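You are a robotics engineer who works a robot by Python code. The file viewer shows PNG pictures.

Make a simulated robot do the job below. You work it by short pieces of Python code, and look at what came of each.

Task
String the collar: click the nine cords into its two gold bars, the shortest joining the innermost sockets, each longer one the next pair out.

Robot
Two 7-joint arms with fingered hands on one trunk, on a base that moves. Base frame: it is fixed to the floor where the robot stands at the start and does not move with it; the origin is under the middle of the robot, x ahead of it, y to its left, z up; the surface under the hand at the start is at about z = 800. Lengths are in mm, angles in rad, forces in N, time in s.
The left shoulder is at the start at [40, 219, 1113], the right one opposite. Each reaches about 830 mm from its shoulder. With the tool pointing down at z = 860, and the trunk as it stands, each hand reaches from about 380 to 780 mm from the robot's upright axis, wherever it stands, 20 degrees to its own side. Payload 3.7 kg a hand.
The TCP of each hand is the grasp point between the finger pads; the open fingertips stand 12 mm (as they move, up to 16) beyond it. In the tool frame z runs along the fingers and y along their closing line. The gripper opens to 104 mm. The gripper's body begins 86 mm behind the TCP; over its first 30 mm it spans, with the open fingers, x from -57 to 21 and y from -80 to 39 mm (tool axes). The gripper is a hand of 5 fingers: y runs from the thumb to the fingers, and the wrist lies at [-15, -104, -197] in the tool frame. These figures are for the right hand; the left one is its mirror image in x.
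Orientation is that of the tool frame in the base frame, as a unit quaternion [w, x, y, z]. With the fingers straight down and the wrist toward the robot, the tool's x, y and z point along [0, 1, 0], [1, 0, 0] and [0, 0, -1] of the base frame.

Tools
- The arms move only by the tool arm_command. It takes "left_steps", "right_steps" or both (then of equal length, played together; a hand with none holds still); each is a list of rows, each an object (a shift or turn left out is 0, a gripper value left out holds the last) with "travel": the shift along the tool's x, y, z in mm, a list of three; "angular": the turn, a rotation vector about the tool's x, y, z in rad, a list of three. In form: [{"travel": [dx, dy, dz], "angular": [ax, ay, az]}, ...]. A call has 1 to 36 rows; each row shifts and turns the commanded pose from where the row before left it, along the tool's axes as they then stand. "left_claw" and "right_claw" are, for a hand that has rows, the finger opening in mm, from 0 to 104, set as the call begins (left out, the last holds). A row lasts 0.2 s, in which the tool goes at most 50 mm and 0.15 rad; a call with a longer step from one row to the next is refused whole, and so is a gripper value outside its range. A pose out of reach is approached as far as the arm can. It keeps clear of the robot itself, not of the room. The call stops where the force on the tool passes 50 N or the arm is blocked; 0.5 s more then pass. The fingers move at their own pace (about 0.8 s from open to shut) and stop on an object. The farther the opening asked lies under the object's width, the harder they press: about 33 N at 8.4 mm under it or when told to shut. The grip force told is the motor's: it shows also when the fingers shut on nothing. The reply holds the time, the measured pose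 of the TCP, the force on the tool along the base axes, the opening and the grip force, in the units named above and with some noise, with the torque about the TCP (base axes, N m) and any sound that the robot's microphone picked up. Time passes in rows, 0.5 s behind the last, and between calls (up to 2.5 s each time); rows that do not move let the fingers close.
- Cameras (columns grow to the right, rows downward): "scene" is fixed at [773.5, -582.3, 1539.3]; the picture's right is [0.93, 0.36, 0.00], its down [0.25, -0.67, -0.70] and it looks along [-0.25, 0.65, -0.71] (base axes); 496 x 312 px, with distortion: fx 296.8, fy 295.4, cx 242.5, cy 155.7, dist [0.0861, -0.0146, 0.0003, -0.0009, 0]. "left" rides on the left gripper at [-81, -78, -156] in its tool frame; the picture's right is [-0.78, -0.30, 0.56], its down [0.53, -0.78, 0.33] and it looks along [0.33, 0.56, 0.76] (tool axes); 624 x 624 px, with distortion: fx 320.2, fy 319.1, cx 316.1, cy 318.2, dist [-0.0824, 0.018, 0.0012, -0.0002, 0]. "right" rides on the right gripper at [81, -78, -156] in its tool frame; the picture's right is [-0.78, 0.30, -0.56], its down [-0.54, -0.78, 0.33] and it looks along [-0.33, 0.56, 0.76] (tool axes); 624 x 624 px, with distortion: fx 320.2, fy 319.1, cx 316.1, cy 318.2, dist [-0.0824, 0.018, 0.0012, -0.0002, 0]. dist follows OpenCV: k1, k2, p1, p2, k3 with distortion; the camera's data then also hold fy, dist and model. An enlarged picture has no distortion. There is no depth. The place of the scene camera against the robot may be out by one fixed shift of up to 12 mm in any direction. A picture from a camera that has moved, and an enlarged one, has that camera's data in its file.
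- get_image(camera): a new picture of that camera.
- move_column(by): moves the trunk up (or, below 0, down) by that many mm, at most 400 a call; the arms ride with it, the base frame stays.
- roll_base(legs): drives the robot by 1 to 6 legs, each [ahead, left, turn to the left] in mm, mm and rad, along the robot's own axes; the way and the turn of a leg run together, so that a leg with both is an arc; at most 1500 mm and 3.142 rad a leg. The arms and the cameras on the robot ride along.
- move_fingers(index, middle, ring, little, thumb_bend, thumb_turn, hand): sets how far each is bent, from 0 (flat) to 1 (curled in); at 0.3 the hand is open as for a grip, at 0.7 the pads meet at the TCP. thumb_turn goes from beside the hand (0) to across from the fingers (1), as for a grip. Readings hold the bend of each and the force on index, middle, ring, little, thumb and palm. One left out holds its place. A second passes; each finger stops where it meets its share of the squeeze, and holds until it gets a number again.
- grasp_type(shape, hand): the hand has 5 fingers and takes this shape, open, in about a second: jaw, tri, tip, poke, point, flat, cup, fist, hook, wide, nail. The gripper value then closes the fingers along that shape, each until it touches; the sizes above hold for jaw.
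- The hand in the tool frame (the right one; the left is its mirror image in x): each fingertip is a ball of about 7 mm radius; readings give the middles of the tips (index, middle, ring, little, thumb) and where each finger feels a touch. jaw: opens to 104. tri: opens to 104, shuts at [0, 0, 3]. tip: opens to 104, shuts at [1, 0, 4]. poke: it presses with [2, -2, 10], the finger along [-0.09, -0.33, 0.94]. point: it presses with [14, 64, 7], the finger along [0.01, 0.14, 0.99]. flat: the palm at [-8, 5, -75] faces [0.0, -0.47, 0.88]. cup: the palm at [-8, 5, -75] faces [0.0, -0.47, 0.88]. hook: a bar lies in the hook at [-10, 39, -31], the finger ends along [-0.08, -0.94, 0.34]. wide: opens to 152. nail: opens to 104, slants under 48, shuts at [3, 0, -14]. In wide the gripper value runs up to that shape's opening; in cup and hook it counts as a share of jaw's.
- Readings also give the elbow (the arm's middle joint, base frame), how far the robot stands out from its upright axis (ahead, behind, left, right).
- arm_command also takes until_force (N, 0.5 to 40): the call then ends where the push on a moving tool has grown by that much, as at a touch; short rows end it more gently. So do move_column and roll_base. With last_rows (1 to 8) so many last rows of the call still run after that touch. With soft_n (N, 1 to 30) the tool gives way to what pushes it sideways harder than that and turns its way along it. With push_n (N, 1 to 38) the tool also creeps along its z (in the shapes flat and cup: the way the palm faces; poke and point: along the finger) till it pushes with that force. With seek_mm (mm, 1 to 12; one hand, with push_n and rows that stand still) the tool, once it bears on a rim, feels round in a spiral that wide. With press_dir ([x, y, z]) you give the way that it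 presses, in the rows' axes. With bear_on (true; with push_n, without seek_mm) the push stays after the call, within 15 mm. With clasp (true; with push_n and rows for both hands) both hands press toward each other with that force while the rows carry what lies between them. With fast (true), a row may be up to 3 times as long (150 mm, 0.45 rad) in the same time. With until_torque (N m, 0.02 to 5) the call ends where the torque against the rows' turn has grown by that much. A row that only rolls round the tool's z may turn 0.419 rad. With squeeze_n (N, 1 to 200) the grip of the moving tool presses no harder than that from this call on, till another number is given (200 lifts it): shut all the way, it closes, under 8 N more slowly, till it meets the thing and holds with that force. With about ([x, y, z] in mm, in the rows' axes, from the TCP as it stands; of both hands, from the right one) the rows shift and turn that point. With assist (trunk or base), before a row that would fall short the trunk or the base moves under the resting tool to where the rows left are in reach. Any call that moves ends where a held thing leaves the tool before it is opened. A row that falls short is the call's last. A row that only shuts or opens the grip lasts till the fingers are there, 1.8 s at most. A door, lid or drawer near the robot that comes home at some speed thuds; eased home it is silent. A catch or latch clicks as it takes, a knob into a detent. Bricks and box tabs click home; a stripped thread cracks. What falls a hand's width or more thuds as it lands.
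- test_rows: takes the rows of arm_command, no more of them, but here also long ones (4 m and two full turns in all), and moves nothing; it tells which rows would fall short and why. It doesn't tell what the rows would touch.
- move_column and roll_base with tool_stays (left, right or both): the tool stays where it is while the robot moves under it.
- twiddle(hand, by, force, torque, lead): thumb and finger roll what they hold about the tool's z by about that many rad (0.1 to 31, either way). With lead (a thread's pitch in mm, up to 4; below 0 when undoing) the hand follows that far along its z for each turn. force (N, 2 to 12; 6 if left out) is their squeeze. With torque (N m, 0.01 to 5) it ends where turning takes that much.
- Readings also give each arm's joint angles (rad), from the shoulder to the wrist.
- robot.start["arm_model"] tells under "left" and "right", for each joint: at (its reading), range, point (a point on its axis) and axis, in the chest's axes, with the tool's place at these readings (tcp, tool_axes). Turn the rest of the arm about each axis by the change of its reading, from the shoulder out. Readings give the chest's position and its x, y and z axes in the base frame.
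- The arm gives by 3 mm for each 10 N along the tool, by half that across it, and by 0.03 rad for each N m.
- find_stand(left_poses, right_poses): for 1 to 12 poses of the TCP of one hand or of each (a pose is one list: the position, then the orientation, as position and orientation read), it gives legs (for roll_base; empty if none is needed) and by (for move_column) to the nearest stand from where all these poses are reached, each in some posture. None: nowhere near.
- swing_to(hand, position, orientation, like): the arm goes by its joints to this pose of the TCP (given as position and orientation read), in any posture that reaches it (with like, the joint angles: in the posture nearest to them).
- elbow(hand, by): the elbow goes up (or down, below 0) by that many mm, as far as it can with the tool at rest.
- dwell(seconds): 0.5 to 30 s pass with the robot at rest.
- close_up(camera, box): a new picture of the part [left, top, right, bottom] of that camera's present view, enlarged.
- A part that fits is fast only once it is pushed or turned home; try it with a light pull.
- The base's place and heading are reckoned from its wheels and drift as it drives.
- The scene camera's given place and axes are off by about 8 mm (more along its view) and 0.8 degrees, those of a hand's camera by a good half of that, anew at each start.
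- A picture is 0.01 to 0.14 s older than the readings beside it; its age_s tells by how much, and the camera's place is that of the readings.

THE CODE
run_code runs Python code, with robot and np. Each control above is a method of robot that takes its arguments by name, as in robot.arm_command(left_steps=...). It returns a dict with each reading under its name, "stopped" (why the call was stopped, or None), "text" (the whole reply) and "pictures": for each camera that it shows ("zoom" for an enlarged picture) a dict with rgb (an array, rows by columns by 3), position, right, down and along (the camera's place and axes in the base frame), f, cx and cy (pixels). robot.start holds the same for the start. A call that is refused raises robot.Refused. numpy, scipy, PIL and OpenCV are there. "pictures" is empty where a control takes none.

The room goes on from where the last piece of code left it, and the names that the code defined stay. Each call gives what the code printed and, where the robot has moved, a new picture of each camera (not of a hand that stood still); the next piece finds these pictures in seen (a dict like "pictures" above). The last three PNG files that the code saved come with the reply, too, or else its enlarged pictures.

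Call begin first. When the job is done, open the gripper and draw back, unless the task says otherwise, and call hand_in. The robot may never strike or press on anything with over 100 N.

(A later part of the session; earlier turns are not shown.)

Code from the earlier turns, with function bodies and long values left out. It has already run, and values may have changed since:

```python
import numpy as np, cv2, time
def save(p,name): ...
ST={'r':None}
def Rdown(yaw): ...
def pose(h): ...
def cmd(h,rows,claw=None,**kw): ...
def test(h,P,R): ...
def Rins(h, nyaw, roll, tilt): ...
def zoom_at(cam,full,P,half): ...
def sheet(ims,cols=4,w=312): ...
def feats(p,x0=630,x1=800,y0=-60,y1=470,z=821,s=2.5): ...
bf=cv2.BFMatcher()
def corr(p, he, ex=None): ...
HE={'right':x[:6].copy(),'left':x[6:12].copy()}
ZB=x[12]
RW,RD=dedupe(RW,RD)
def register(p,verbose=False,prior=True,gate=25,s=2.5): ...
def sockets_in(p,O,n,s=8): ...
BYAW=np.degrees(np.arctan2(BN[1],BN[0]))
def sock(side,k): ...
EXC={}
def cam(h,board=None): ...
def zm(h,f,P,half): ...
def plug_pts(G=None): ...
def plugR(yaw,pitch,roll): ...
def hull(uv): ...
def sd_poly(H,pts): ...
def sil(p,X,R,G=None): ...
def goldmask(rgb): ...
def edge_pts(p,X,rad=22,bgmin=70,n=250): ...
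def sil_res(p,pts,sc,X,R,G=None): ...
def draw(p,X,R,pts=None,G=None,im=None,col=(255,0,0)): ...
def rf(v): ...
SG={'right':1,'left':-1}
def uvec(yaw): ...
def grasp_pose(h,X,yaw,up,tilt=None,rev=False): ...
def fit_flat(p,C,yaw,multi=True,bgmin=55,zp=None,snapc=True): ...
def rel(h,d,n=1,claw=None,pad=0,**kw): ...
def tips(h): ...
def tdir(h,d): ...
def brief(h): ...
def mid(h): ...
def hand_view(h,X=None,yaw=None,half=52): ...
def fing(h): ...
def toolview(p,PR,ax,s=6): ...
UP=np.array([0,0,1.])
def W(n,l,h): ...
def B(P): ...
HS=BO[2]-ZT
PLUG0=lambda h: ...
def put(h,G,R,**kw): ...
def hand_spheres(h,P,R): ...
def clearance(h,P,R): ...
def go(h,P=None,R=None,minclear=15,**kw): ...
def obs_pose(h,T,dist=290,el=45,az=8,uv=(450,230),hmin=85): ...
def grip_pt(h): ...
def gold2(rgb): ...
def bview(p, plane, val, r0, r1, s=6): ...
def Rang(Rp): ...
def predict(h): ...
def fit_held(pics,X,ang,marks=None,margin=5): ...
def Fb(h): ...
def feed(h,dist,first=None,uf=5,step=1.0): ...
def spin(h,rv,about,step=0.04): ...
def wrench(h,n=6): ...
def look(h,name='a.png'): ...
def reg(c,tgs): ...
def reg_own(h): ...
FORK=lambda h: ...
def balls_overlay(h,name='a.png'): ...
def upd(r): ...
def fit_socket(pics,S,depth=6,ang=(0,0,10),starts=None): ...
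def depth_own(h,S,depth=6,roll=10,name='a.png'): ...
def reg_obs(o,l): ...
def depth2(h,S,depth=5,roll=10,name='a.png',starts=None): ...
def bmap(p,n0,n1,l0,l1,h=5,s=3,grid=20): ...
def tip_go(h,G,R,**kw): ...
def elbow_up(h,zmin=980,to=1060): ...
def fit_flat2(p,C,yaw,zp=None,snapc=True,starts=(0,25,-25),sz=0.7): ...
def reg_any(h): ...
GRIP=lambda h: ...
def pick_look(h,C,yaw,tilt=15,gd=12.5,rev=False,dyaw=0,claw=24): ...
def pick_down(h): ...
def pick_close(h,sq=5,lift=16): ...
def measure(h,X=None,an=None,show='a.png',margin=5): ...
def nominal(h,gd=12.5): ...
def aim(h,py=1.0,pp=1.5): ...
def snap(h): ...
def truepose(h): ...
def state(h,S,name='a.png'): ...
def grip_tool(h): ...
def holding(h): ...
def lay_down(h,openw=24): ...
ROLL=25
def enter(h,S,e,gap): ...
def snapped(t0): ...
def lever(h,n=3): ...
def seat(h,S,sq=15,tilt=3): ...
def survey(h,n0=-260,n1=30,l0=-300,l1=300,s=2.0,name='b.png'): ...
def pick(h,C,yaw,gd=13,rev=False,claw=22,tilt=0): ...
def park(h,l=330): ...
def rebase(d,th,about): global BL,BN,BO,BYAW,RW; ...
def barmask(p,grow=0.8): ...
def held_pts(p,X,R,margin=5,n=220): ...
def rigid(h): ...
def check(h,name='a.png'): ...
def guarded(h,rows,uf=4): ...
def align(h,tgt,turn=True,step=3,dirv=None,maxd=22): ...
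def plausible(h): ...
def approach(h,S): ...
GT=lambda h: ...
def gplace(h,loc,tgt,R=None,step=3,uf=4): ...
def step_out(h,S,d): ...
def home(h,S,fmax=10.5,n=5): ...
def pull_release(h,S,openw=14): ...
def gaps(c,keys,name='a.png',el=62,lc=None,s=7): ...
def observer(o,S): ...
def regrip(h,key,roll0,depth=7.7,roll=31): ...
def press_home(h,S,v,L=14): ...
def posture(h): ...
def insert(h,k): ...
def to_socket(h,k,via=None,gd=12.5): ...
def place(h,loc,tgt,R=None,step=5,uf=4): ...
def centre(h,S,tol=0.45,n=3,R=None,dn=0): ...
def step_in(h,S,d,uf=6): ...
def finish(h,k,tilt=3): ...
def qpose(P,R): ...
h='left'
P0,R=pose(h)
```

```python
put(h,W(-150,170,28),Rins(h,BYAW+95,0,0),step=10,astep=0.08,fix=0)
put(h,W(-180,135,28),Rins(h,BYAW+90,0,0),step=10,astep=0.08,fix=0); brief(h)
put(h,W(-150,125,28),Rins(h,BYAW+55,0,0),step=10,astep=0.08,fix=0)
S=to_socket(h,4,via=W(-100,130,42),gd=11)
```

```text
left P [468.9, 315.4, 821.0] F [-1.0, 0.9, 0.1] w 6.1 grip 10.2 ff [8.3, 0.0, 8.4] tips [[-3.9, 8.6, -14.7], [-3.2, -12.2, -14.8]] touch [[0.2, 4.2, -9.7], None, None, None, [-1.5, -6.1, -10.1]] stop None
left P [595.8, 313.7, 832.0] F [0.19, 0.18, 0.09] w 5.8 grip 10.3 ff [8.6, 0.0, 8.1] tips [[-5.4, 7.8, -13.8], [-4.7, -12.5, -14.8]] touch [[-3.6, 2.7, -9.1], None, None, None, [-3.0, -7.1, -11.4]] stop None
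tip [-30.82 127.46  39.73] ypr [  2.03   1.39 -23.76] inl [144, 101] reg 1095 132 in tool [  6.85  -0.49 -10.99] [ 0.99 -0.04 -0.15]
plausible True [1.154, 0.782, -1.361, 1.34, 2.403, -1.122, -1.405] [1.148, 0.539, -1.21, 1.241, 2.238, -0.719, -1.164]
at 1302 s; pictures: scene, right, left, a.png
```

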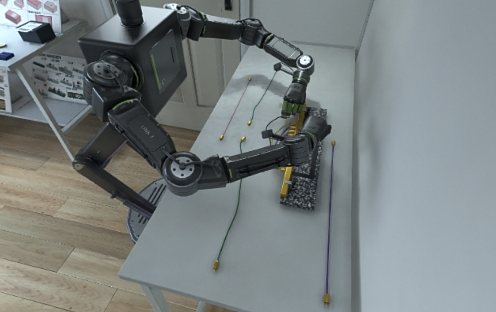

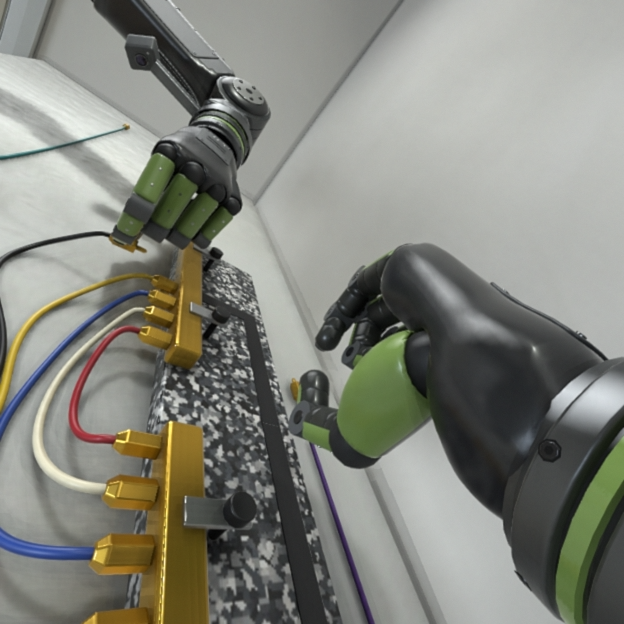

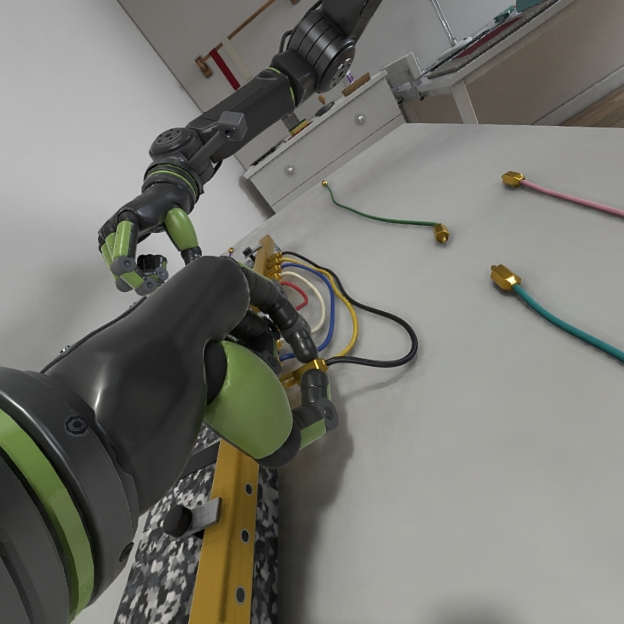

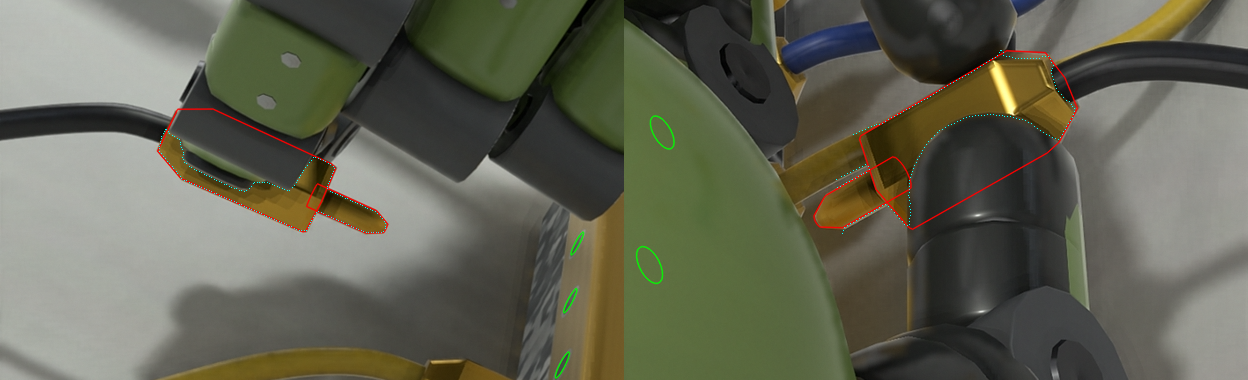

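```python
insert(h,4)
```

```text
rigid tip [-14.58 130.81  32.61] ypr [  0.49   1.67 -23.79] agree [146, 113]
tip [-5.01 -0.76 -0.09] F [-0.35  0.08  0.34]
feed 8.509831352121829 TCP [-14.8  126.02  19.2 ] F [-2.22 -0.59  0.42] tips [[-4.3, 7.6, -14.6], [-3.8, -12.3, -13.5]] ff [10.3, 0.0, 0.0, 9.8] None []
if no slip: tip [ 2.52 -0.76  0.05] ypr [  0.48   2.07 -23.67] 110
 step [-17.01  -0.2   -0.48] F [-4.61 -0.04 -0.64] ff 16.1 18.5 
 step [-16.17  -0.31  -0.09] F [-7.78 -0.33 -0.33] ff 16.6 21.2 
grip pt [-13.81   0.62  -0.03] F [ 0.83  1.8  -2.  ]
 step [-13.75   0.47  -0.08] F [-2.5   1.79 -1.24] ff 17.1 17.1 
 step [-13.85  -1.04  -0.11] F [-4.49 -1.34 -1.71] ff 17.3 17.1 
 step [-12.85  -1.62   0.03] F [-5.12 -2.02 -0.53] ff 18.3 15.8 
 step [-11.87  -1.67   0.2 ] F [-6.57 -3.51 -0.86] ff 18.0 16.0 
 step [-11.44  -0.85  -0.02] F [-6.04  0.15 -1.6 ] ff 15.8 16.9 
 step [-9.35  1.66  0.1 ] F [-6.02  0.37 -1.5 ] ff 15.5 17.2 
   >> heard: snap
 step [-8.42  1.44  0.07] F [-7.98  1.1  -1.1 ] ff 18.9 19.1 
SNAP lever [-0.97  6.77  5.65]
 step [-7.05 -1.29  0.12] F [-9.72 -3.02 -1.2 ] ff 19.6 19.0 
 step [-7.1  -0.93 -0.01] F [-11.49  -3.04  -0.01] ff 19.5 19.3 
unload [-2.9 -0.4] open [-0.39 -0.87 -0.46] [0.0, 0.0, 0.1, 0.1, 0.9, 0.0]
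at 1340 s; pictures: scene, left, a.png
```

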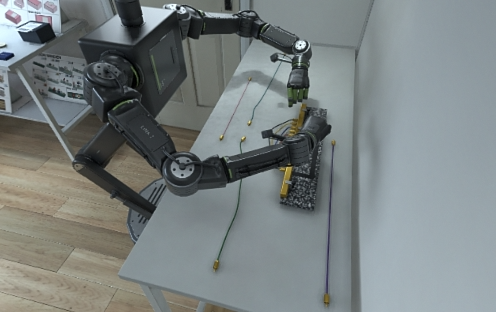

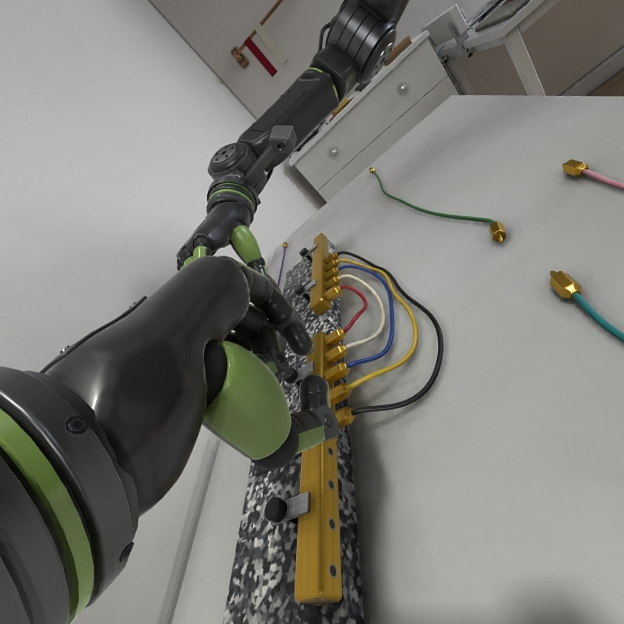

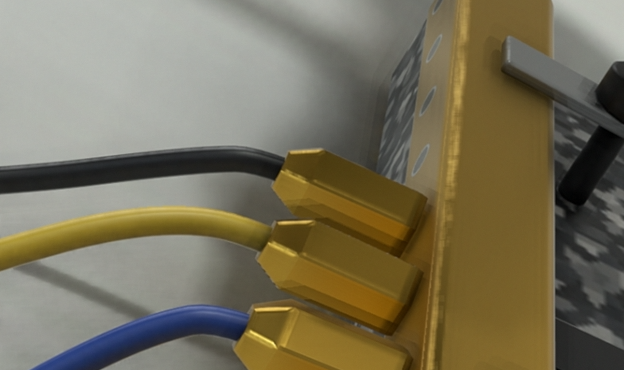

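```python
b=B(RW); print(len(RW),b.min(0),b.max(0)); print(np.histogram(b[:,1],np.arange(-260,261,40))[0]); print(np.histogram(b[:,2],8))
```

```text
4899 [  -1.   -239.59   21.53] [100.57 238.55  21.53]
[ 39 251 416 400 508 634 909 533 463 319 230 139  58]
(array([   9,    0,    0,    0, 4879,    0,    0,   11]), array([21.53, 21.53, 21.53, 21.53, 21.53, 21.53, 21.53, 21.53, 21.53]))
at 1340 s; pictures: none, as the robot has not moved
```

```python
park('left'); park('right')
def endviews(c):
    s=-SG[c]; out=[]
    for el,az,lc in ((62,-0.3,180),(50,15,190)):
        Po,Ro,info=obs_pose(c,W(45,s*lc,21),dist=290,el=el,az=az,uv=(480,300),hmin=100)
        go(c,Po+UP*30,Ro,fix=0); go(c,Po,Ro,fix=0); elbow_up(c,940,1020); cmd(c,[{}]*2)
        f=corr(snap(c),HE[c]); q=register(corr(zoom_at(c,f,W(50,s*170,21),85),HE[c]),True); EXC[c]=q['ex']; f=corr(f,np.zeros(6),q['ex'])
        p=zm(c,f,W(50,s*195,21),70); out.append((feats(p,z=ZB),p))
    return out
def addmap(fa,fb):
    global RW,RD
    ms=bf.knnMatch(fa[2],fb[2],k=2); ij=np.array([(m.queryIdx,m.trainIdx) for m,n in ms if m.distance<0.8*n.distance])
    d=fa[0][ij[:,0]]-fb[0][ij[:,1]]; ok=np.linalg.norm(d,axis=1)<0.6; print('pairs',ok.sum(),'mean diff',d[ok].mean(0),'sd',d[ok].std(0))
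    Wn=(fa[0][ij[ok,0]]+fb[0][ij[ok,1]])/2; Dn=fa[2][ij[ok,0]]; keep=[]
    for i in range(len(Wn)):
        j=np.nonzero(np.linalg.norm(RW-Wn[i],axis=1)<1.0)[0]
        if len(j)==0 or np.linalg.norm(RD[j]-Dn[i],axis=1).min()>300: keep.append(i)
    RW=np.vstack([RW,Wn[keep]]); RD=np.vstack([RD,Dn[keep]]).astype(np.float32); print('added',len(keep))
RW0,RD0=RW.copy(),RD.copy()
gaps('left',[(1,3),(1,4)],'a.png')
vl=endviews('left'); addmap(vl[0][0],vl[1][0]); park('left')
gaps('right',[(-1,3),(-1,4)],'c.png')
vr=endviews('right'); addmap(vr[0][0],vr[1][0]); park('right')
save(sheet([v[1]['rgb'] for v in vl+vr],4,310),'b.png')
b=B(RW); print(np.histogram(b[:,1],np.arange(-260,261,40))[0])
```

```text
go left err 3.5 mm 0.003 rad t: 1344.5
go left err 3.2 mm 0.009 rad t: 1352.1
{(1, 3): -24.9, (1, 4): -19.9} cam n -3.35369329651931
   >> left hand out of reach, approached as far as the arm can: row 2 (row 2: the arm is stretched; short by 14.0 mm and 0.0 rad)
go left err 40.1 mm 0.003 rad t: 1353.8
   >> left hand out of reach, approached as far as the arm can: row 1 (row 1: the arm is stretched; short by 19.0 mm and 0.0 rad)
go left err 40.3 mm 0.005 rad t: 1354.5
reg n 575 rms 0.10 [-0.33  1.12  0.96] [-1.98 -1.01 -0.73]
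go left err 3.2 mm 0.008 rad t: 1356.2
reg n 788 rms 0.10 [-1.76 -1.38 -0.31] [-2.09 -1.69 -0.34]
pairs 609 mean diff [0.01 0.03 0.  ] sd [0.04 0.04 0.  ]
added 371
go right err 3.6 mm 0.002 rad t: 1363.4
{(-1, 3): -24.9, (-1, 4): -19.7} cam n 2.912847061819562
   >> right hand out of reach, approached as far as the arm can: row 2 (row 2: the arm is stretched; short by 3.0 mm and 0.0 rad)
go right err 31.1 mm 0.008 rad t: 1365.7
   >> right hand out of reach, approached as far as the arm can: row 1 (row 1: the arm is stretched; short by 17.0 mm and 0.0 rad)
go right err 34.4 mm 0.009 rad t: 1366.3
reg n 777 rms 0.08 [ 0.59 -1.2   0.41] [-3.78 -0.11 -0.18]
reg n 981 rms 0.09 [-0.32 -1.94 -0.28] [-3.    2.06  0.26]
pairs 723 mean diff [-0.03 -0.01  0.  ] sd [0.05 0.04 0.  ]
added 349
go right err 3.9 mm 0.006 rad t: 1372.4
[169 406 472 408 508 634 909 533 463 328 340 290 159]
at 1372 s; pictures: scene, right, left, a.png, c.png, b.png
```

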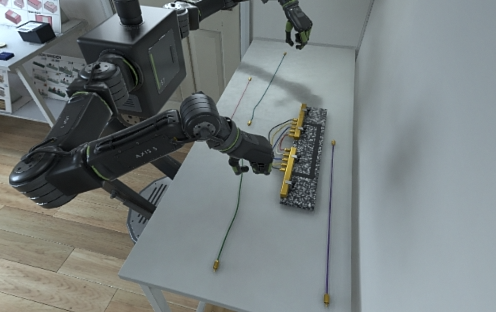

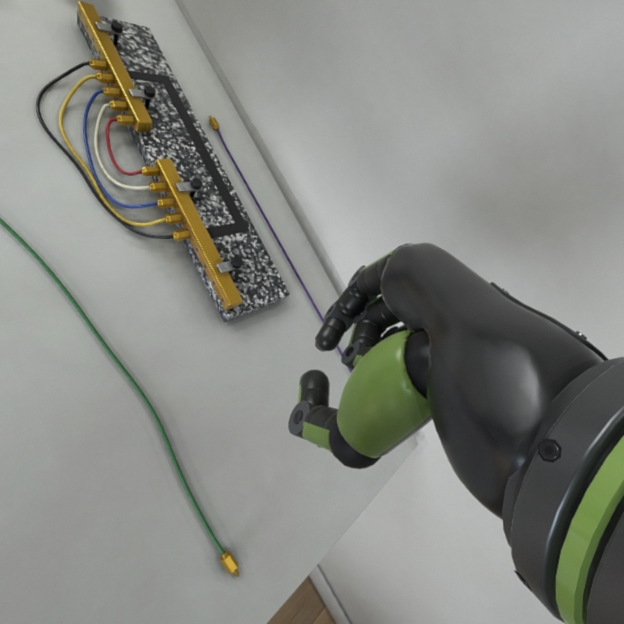

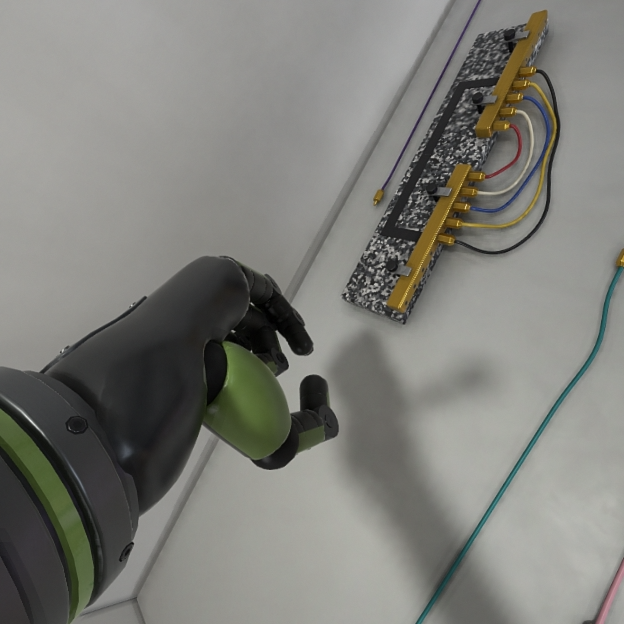

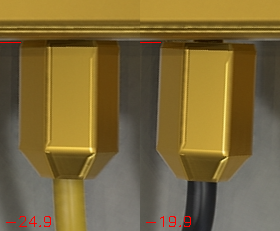

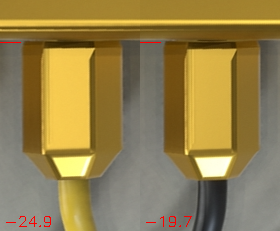

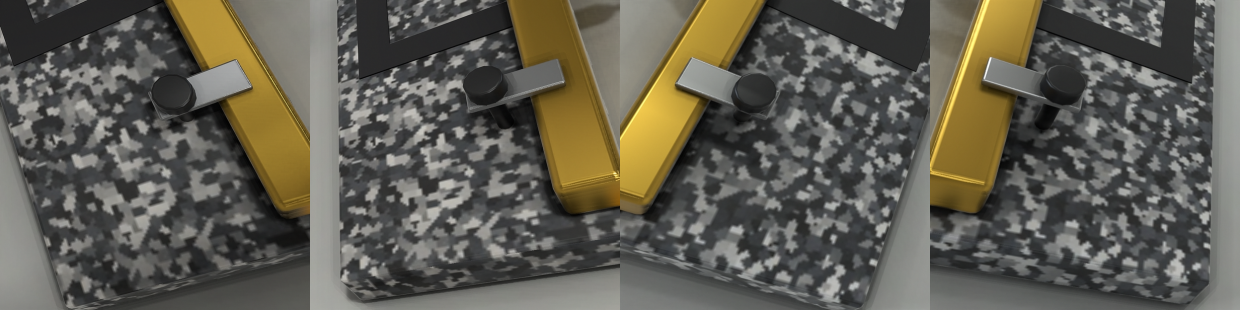

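```python
def rehearse(h,ks=(3,4,5,6,7,8,4),n=-35,dh=22):
    s=-SG[h]; ims=[]
    for k in ks:
        l=B(sock(s,k))[1]
        if k==ks[0]: put(h,W(n-20,l,HS+70),Rins(h,BYAW-s*1,ROLL,-6),fix=0)
        put(h,W(n,l,HS+dh),Rins(h,BYAW-s*1,ROLL,-6),step=10,astep=0.08,fix=0); elbow_up(h,940,1020); cmd(h,[{}]*2)
        out=[]
        for i in range(2):
            cmd(h,[{}]*2); f,nn=reg_own(h); Pt,Rt=truepose(h); P0,R=pose(h); g=PLUG0(h)
            out.append((nn,B(Pt+Rt@g)-B(P0+R@g),B(Pt+Rt@g)))
        print(k,*out,ST['r'][h+'_joint angles'][4:]); ims.append(f['rgb'])
    return ims
ims=rehearse('left'); save(sheet(ims[2:6],2,624),'b.png')
```

```text
3 (254, array([0.27, 0.43, 0.29]), array([-34.93, 107.13,  52.65])) (266, array([0.27, 0.34, 0.36]), array([-34.92, 107.14,  52.62])) [2.211, -1.213, -1.279]
4 (253, array([ 0.97, -0.91,  1.6 ]), array([-35.27, 128.91,  53.35])) (257, array([ 0.99, -0.95,  1.5 ]), array([-35.25, 128.87,  53.35])) [2.25, -1.243, -1.318]
5 (315, array([-0.33, -1.37,  1.68]), array([-33.71, 151.38,  52.81])) (312, array([-0.37, -1.41,  1.72]), array([-33.74, 151.35,  52.86])) [2.26, -1.293, -1.354]
6 (298, array([ 0.08, -1.39,  0.8 ]), array([-35.6 , 174.69,  54.85])) (292, array([ 0.05, -1.44,  0.77]), array([-35.63, 174.64,  54.83])) [2.272, -1.34, -1.382]
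7 (220, array([ 0.93, -1.7 ,  1.28]), array([-35.1 , 195.13,  52.63])) (222, array([ 0.89, -1.75,  1.2 ]), array([-35.13, 195.08,  52.64])) [2.276, -1.393, -1.426]
8 (133, array([-0.74, -2.  ,  1.14]), array([-34.11, 218.27,  54.9 ])) (127, array([-0.78, -2.02,  1.14]), array([-34.15, 218.25,  54.9 ])) [2.299, -1.442, -1.461]
4 (267, array([ 0.88, -1.12,  1.73]), array([-35.49, 129.22,  53.29])) (247, array([ 0.9 , -1.15,  1.62]), array([-35.47, 129.19,  53.18])) [2.234, -1.253, -1.314]
at 1397 s; pictures: scene, left, b.png
```

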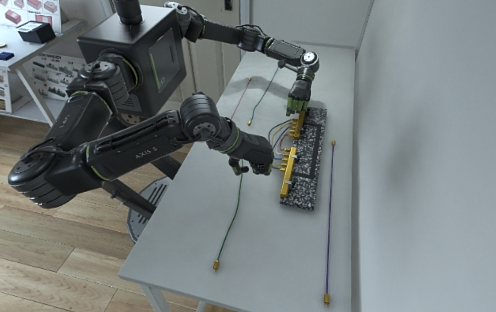

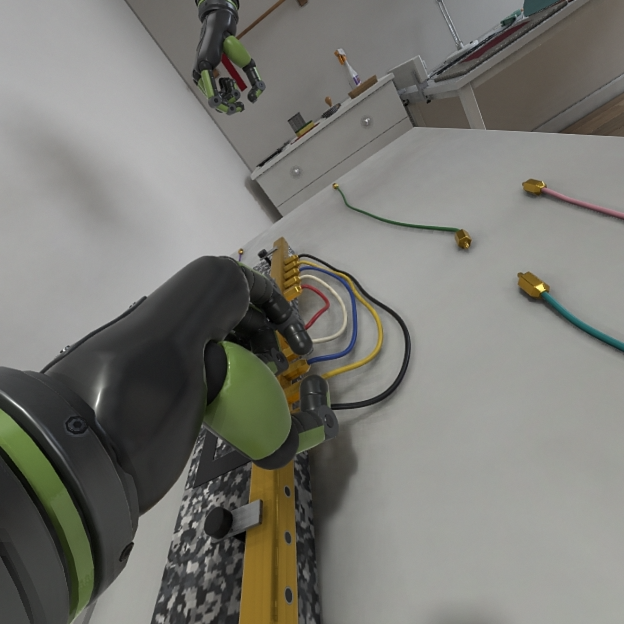

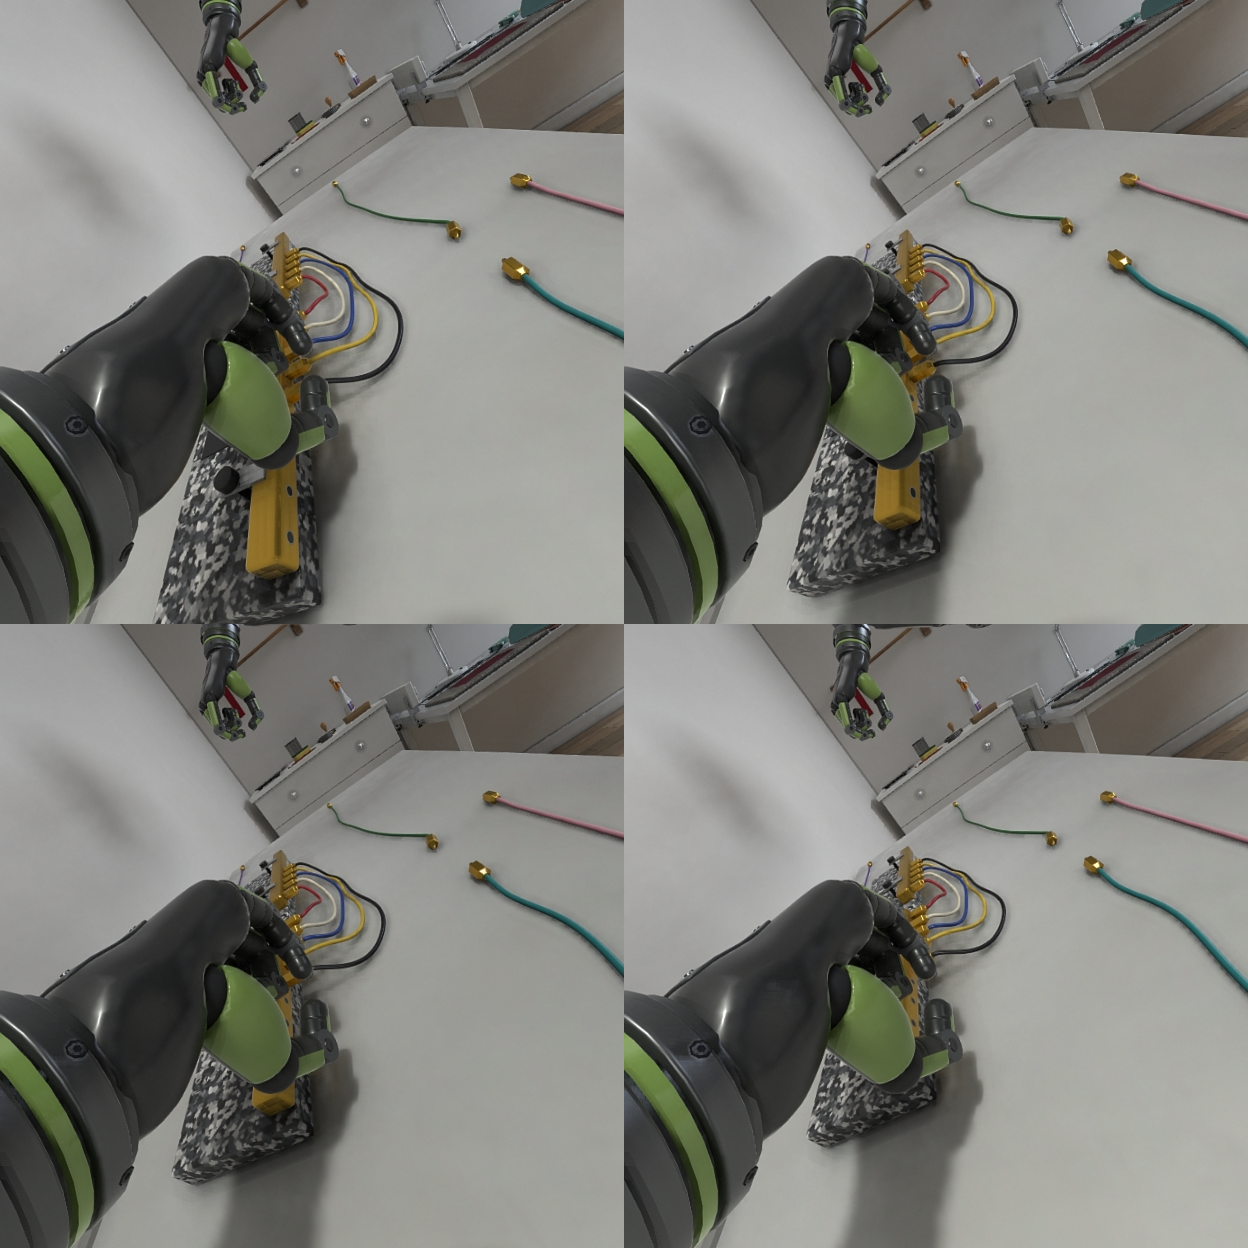

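```python
def reg_own(h):
    s=SG[h]; l=B(grip_pt(h))[1]; lo=-s*min(-s*l+71,236)
    if -s*l<140: return reg(h,[(W(30,lo,21),90),(W(30,l+s*120,21),90),(W(30,l-s*40,21),150)])
    return reg(h,[(W(35,lo,21),80),(W(45,-s*243,21),60),(W(30,-s*230,21),110)])
park('left',l=480)
r=upd(robot.roll_base(legs=[[-100,110,0]])); print(r['stopped'],r['robot x, y, heading'])
h='right'; R=Rins(h,BYAW-90,0,0)
for G in (W(-253,-7,75),W(-253,-7,5),W(-250,60,250),W(-240,150,470),W(-225,220,470)):
    print(B(G),test(h,G-R@PLUG0(h),R)['text'][:300].split('\nright fingertips')[0])
```

```text
go left err 4.5 mm 0.011 rad t: 1401.0
None [21.4, 242.0, 0.113]
[-253.   -7.   75.] every row is in reach
[-253.   -7.    5.] every row is in reach
[-250.   60.  250.] every row is in reach
[-240.  150.  470.] every row is in reach
[-225.  220.  470.] every row is in reach
at 1403 s; pictures: scene, right, left
```

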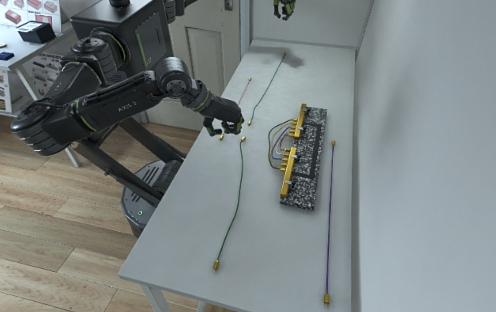

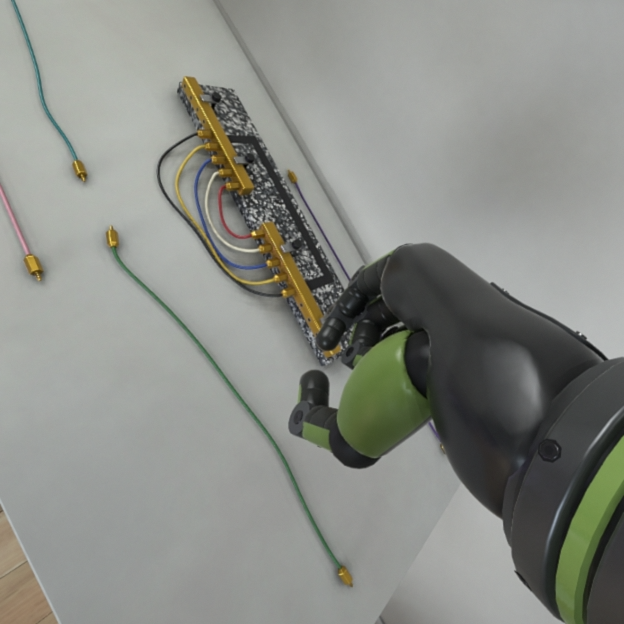

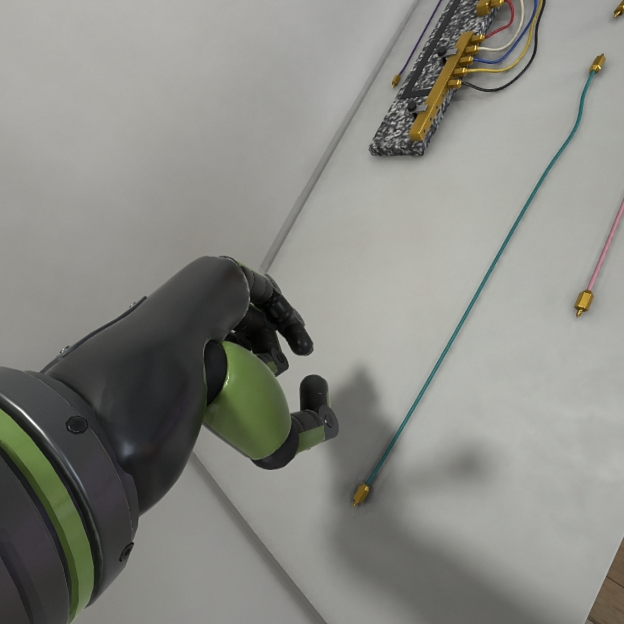

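```python
pick(h,W(-253,-7,5),BYAW-90,gd=11.5,claw=22); brief(h)
```

```text
plug [-253.79  -17.8     5.04] yaw -89.1 score 0.72 reg 709 [ 1.62 -2.38  0.62]
low: plug [-253.54  -17.58    5.21] -89.9 score 0.58 reg 285 err along 0.1 across 0.5 z -5.0
right P [405.4, 165.0, 793.6] F [0.51, -0.13, 3.12] w 8.3 grip 4.6 ff [5.3, 0.0, 4.6] tips [[3.6, 10.2, -13.8], [1.8, -12.0, -16.2]] touch [[4.1, 7.3, -12.7], None, None, None, [2.0, -7.8, -13.4]] stop None
right P [406.3, 163.8, 807.7] F [-0.02, 0.08, -0.37] w 7.3 grip 4.9 ff [2.9, 0.0, 2.6] tips [[4.0, 9.1, -14.6], [1.8, -12.0, -16.2]] touch [[0.5, 4.7, -10.5], None, None, None, [2.4, -7.1, -11.6]] stop None
right P [406.4, 164.0, 807.6] F [-0.09, -0.06, 0.01] w 5.7 grip 9.7 ff [9.0, 0.0, 8.8] tips [[4.5, 7.7, -13.9], [3.4, -13.1, -15.0]] touch [[3.2, 3.0, -9.9], None, None, None, [4.5, -7.9, -10.3]] stop None
at 1418 s; pictures: scene, right, b.png
```

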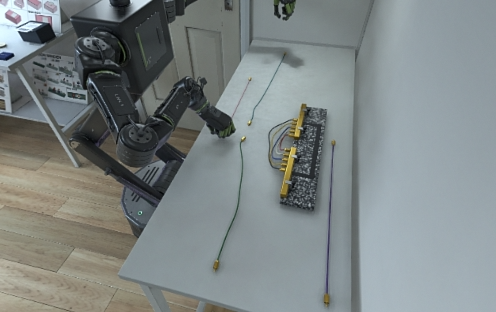

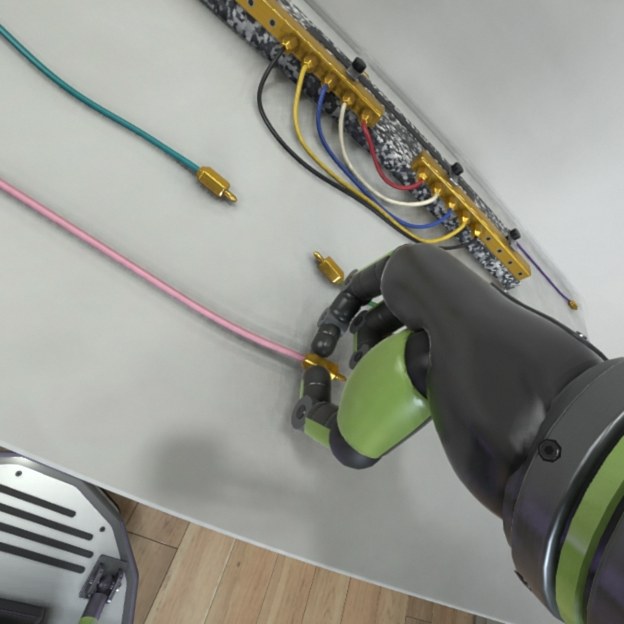

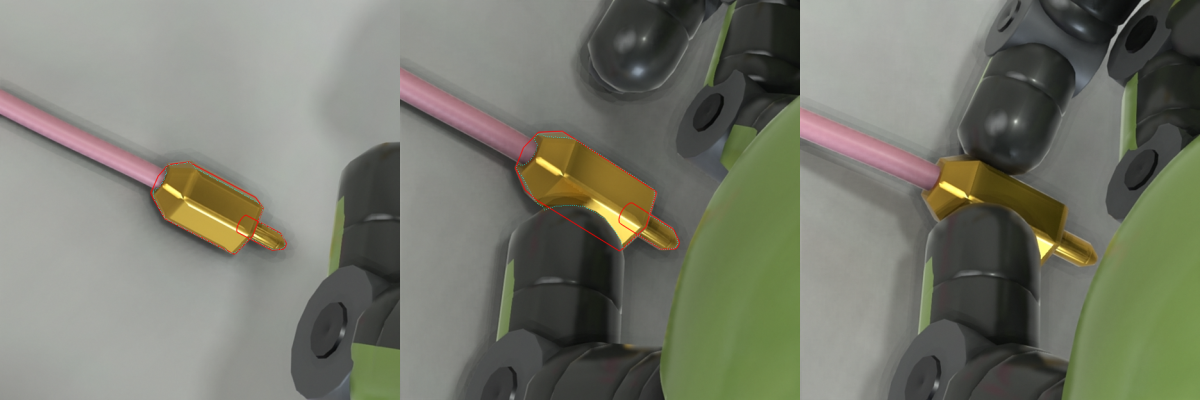

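```python
R=Rins(h,BYAW-90,0,0)
put(h,W(-253,40,200),R,step=14,fix=0); put(h,W(-250,140,385),R,step=12,fix=0); brief(h)
put(h,W(-245,215,440),R,step=8,fix=0); put(h,W(-245,225,478),R,step=5,fix=0); cmd(h,[{}]*6); brief(h); print(ST['r'][h+'_joint angles'])
```

```text
go right err 3.1 mm 0.004 rad t: 1425.9
right P [397.7, 304.5, 1179.0] F [0.3, 0.1, -0.8] w 5.3 grip 9.7 ff [8.7, 0.0, 8.7] tips [[4.5, 7.7, -13.9], [3.4, -13.1, -15.0]] touch [[2.7, 3.1, -10.0], None, None, None, [1.8, -6.4, -9.8]] stop None
right P [394.8, 391.0, 1272.4] F [-0.01, -0.23, -0.24] w 5.3 grip 9.8 ff [8.5, 0.1, 8.7] tips [[4.5, 7.7, -13.9], [3.4, -13.1, -15.0]] touch [[4.0, 3.5, -9.7], None, None, None, [3.2, -7.5, -9.8]] stop None
[2.519, -0.056, -1.527, 1.194, 1.84, -1.705, 1.285]
at 1432 s; pictures: scene, right
```

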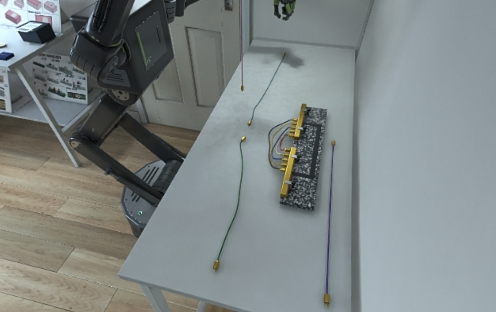

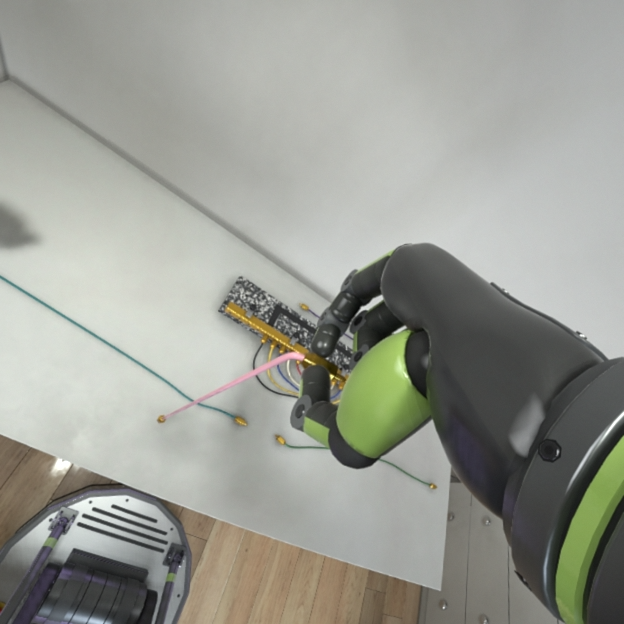

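```python
r=upd(robot.roll_base(legs=[[100,0,0]])); print(r['stopped'],r['robot x, y, heading']); upd(robot.dwell(seconds=2)); print(B(grip_pt(h)))
for G in (W(-120,245,478),W(-120,235,420),W(-135,120,290),W(-150,20,130)):
    print(B(G),test(h,G-R@PLUG0(h),R)['text'][:300].split('\nright fingertips')[0])
put(h,W(-120,245,478),R,step=5,fix=0); upd(robot.dwell(seconds=3))
f,n=reg_any('left'); save(zm('left',f,W(-120,260,40),140),'a.png'); print(n,EXC['left'])
```

```text
None [116.7, 255.0, 0.108]
[-147.38  226.28  479.29]
[-120.  245.  478.] every row is in reach
[-120.  235.  420.] every row is in reach
[-135.  120.  290.] every row is in reach
[-150.   20.  130.] every row is in reach
974 [-0.   -0.   -0.    0.73 -8.64 -0.89]
at 1442 s; pictures: scene, right, left, a.png
```

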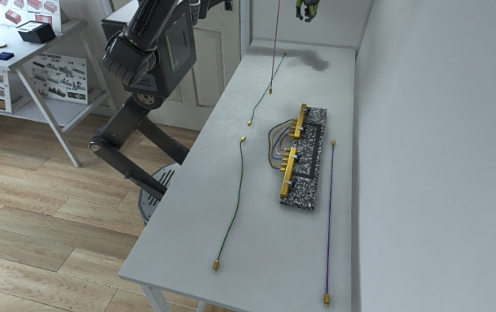

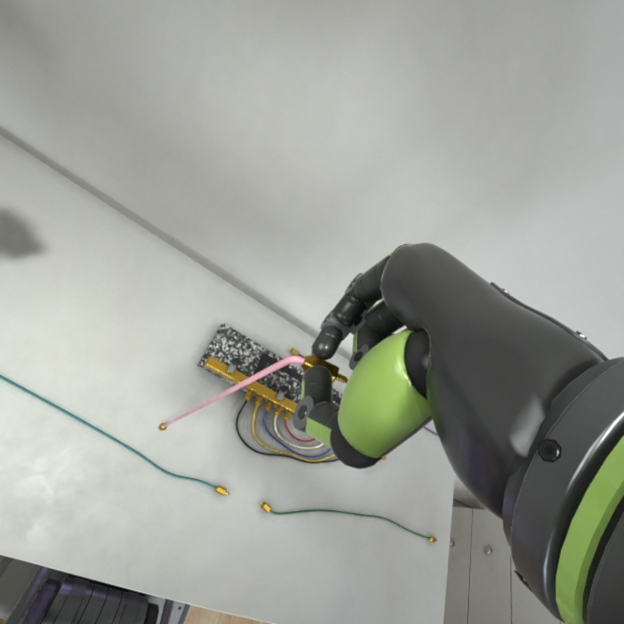

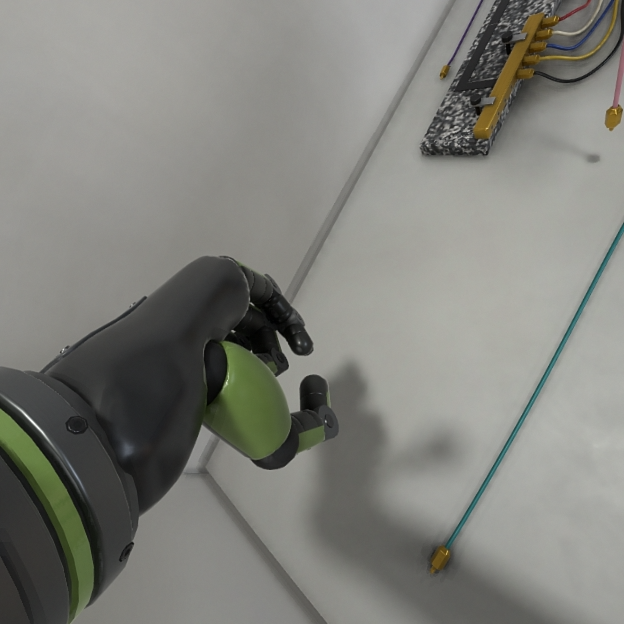

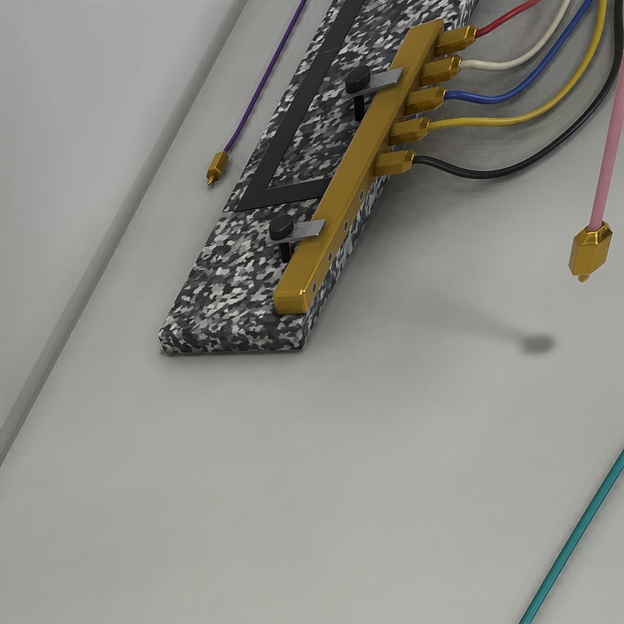

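```python
put(h,W(-122,245,448),R,step=6,fix=0); put(h,W(-122,205,418),R,step=6,fix=0); put(h,W(-128,125,345),R,step=10,fix=0)
put(h,W(-135,65,220),R,step=12,fix=0); put(h,W(-135,0,90),R,step=12,fix=0)
r=upd(robot.roll_base(legs=[[0,-102,0]])); print(r['stopped'],r['robot x, y, heading']); brief(h)
put(h,W(-118,-125,45),Rins(h,BYAW-65,5,0),step=10,astep=0.08,fix=0); elbow_up(h); print(ST['r'][h+'_joint angles'])
go('left',W(-70,250,190),Rdown(BYAW-40),fix=0); elbow_up('left')
f=survey('left',-260,60,-260,400,s=1.6); print(EXC['left'])
```

```text
None [135.4, 150.7, 0.11]
right P [536.8, 76.0, 883.8] F [0.1, -0.1, -0.3] w 4.7 grip 9.8 ff [8.8, 0.0, 8.9] tips [[4.5, 7.7, -13.8], [3.0, -12.1, -14.7]] touch [[0.8, 3.2, -8.7], None, None, None, [2.4, -7.7, -10.0]] stop None
[1.777, 0.932, -2.19, 2.314, 0.534, -0.864, 1.412]
[-0.   -0.   -0.    0.43 -0.12  0.46]
at 1461 s; pictures: scene, right, left, b.png
```

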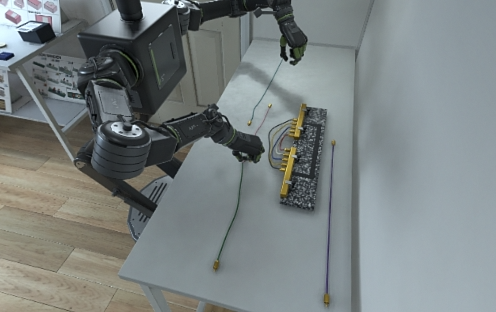

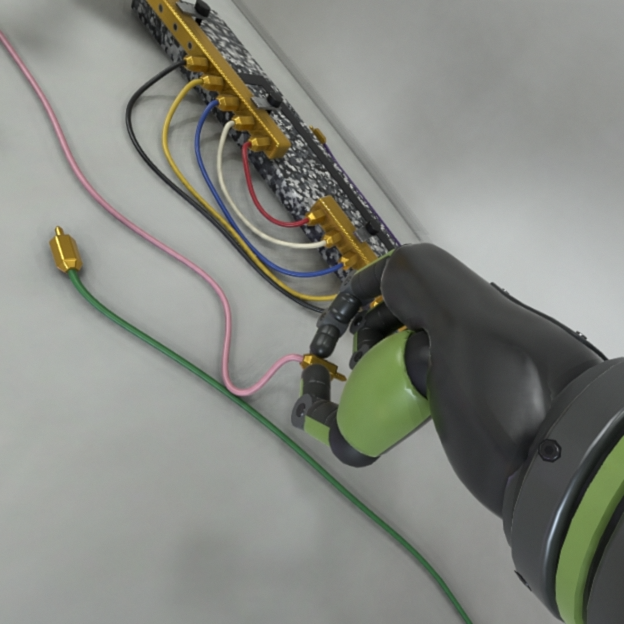

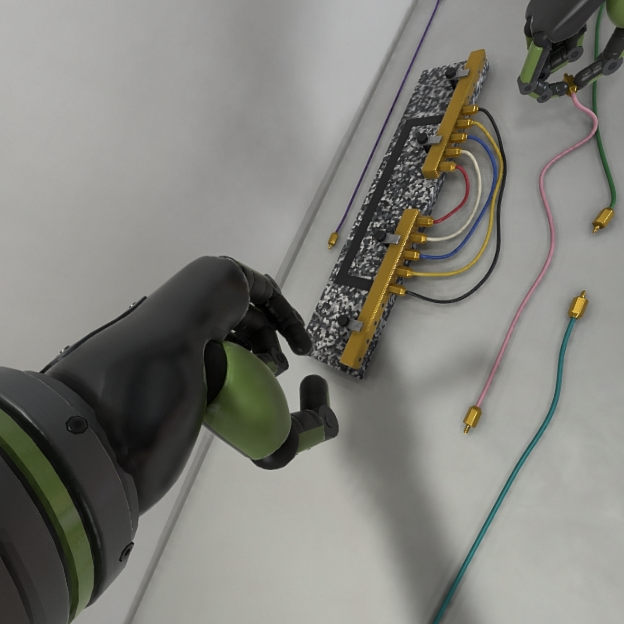

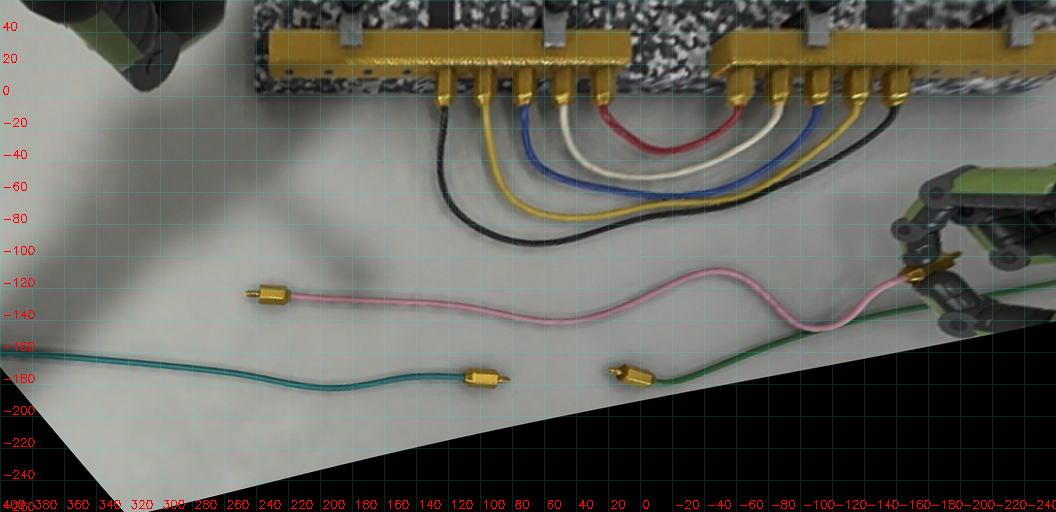

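```python
print(ST['r']['right_elbow'])
R5=Rins(h,BYAW-1,ROLL,-6); print(test(h,W(-50,-153,HS+7)-R5@PLUG0(h),R5)['text'][:200])
S=to_socket(h,5,via=W(-95,-153,42),gd=11.5)
```

```text
[419.7, -282.3, 1147.1]
every row is in reach
right fingertips at the last pose, as now bent (base frame): [[620.0, 48.0, 848.0], [641.0, 22.0, 882.0], [658.0, 20.0, 886.0], [671.0, 17.0, 889.0], [624.0, 30.0, 840.0]]
go right err 3.0 mm 0.009 rad t: 1465.5
go left err 3.4 mm 0.004 rad t: 1468.1
right P [625.1, 44.9, 830.2] F [-0.1, -0.04, 0.03] w 4.8 grip 10.1 ff [9.2, 0.0, 9.1] tips [[4.5, 7.7, -13.8], [3.8, -12.8, -15.0]] touch [[4.2, 3.9, -9.1], None, None, None, [4.9, -7.9, -10.2]] stop None
tip [ -30.11 -151.14   39.23] ypr [-0.05  3.84 22.73] inl [144, 105] reg 1112 323 in tool [ -6.48  -0.78 -10.7 ] [-0.99  0.02 -0.17]
plausible True [0.981, 0.344, -0.859, 1.192, 1.824, -0.88, -1.018] [1.208, 0.859, -1.471, 1.314, 2.524, -1.134, -1.51]
at 1471 s; pictures: scene, right, left, a.png
```

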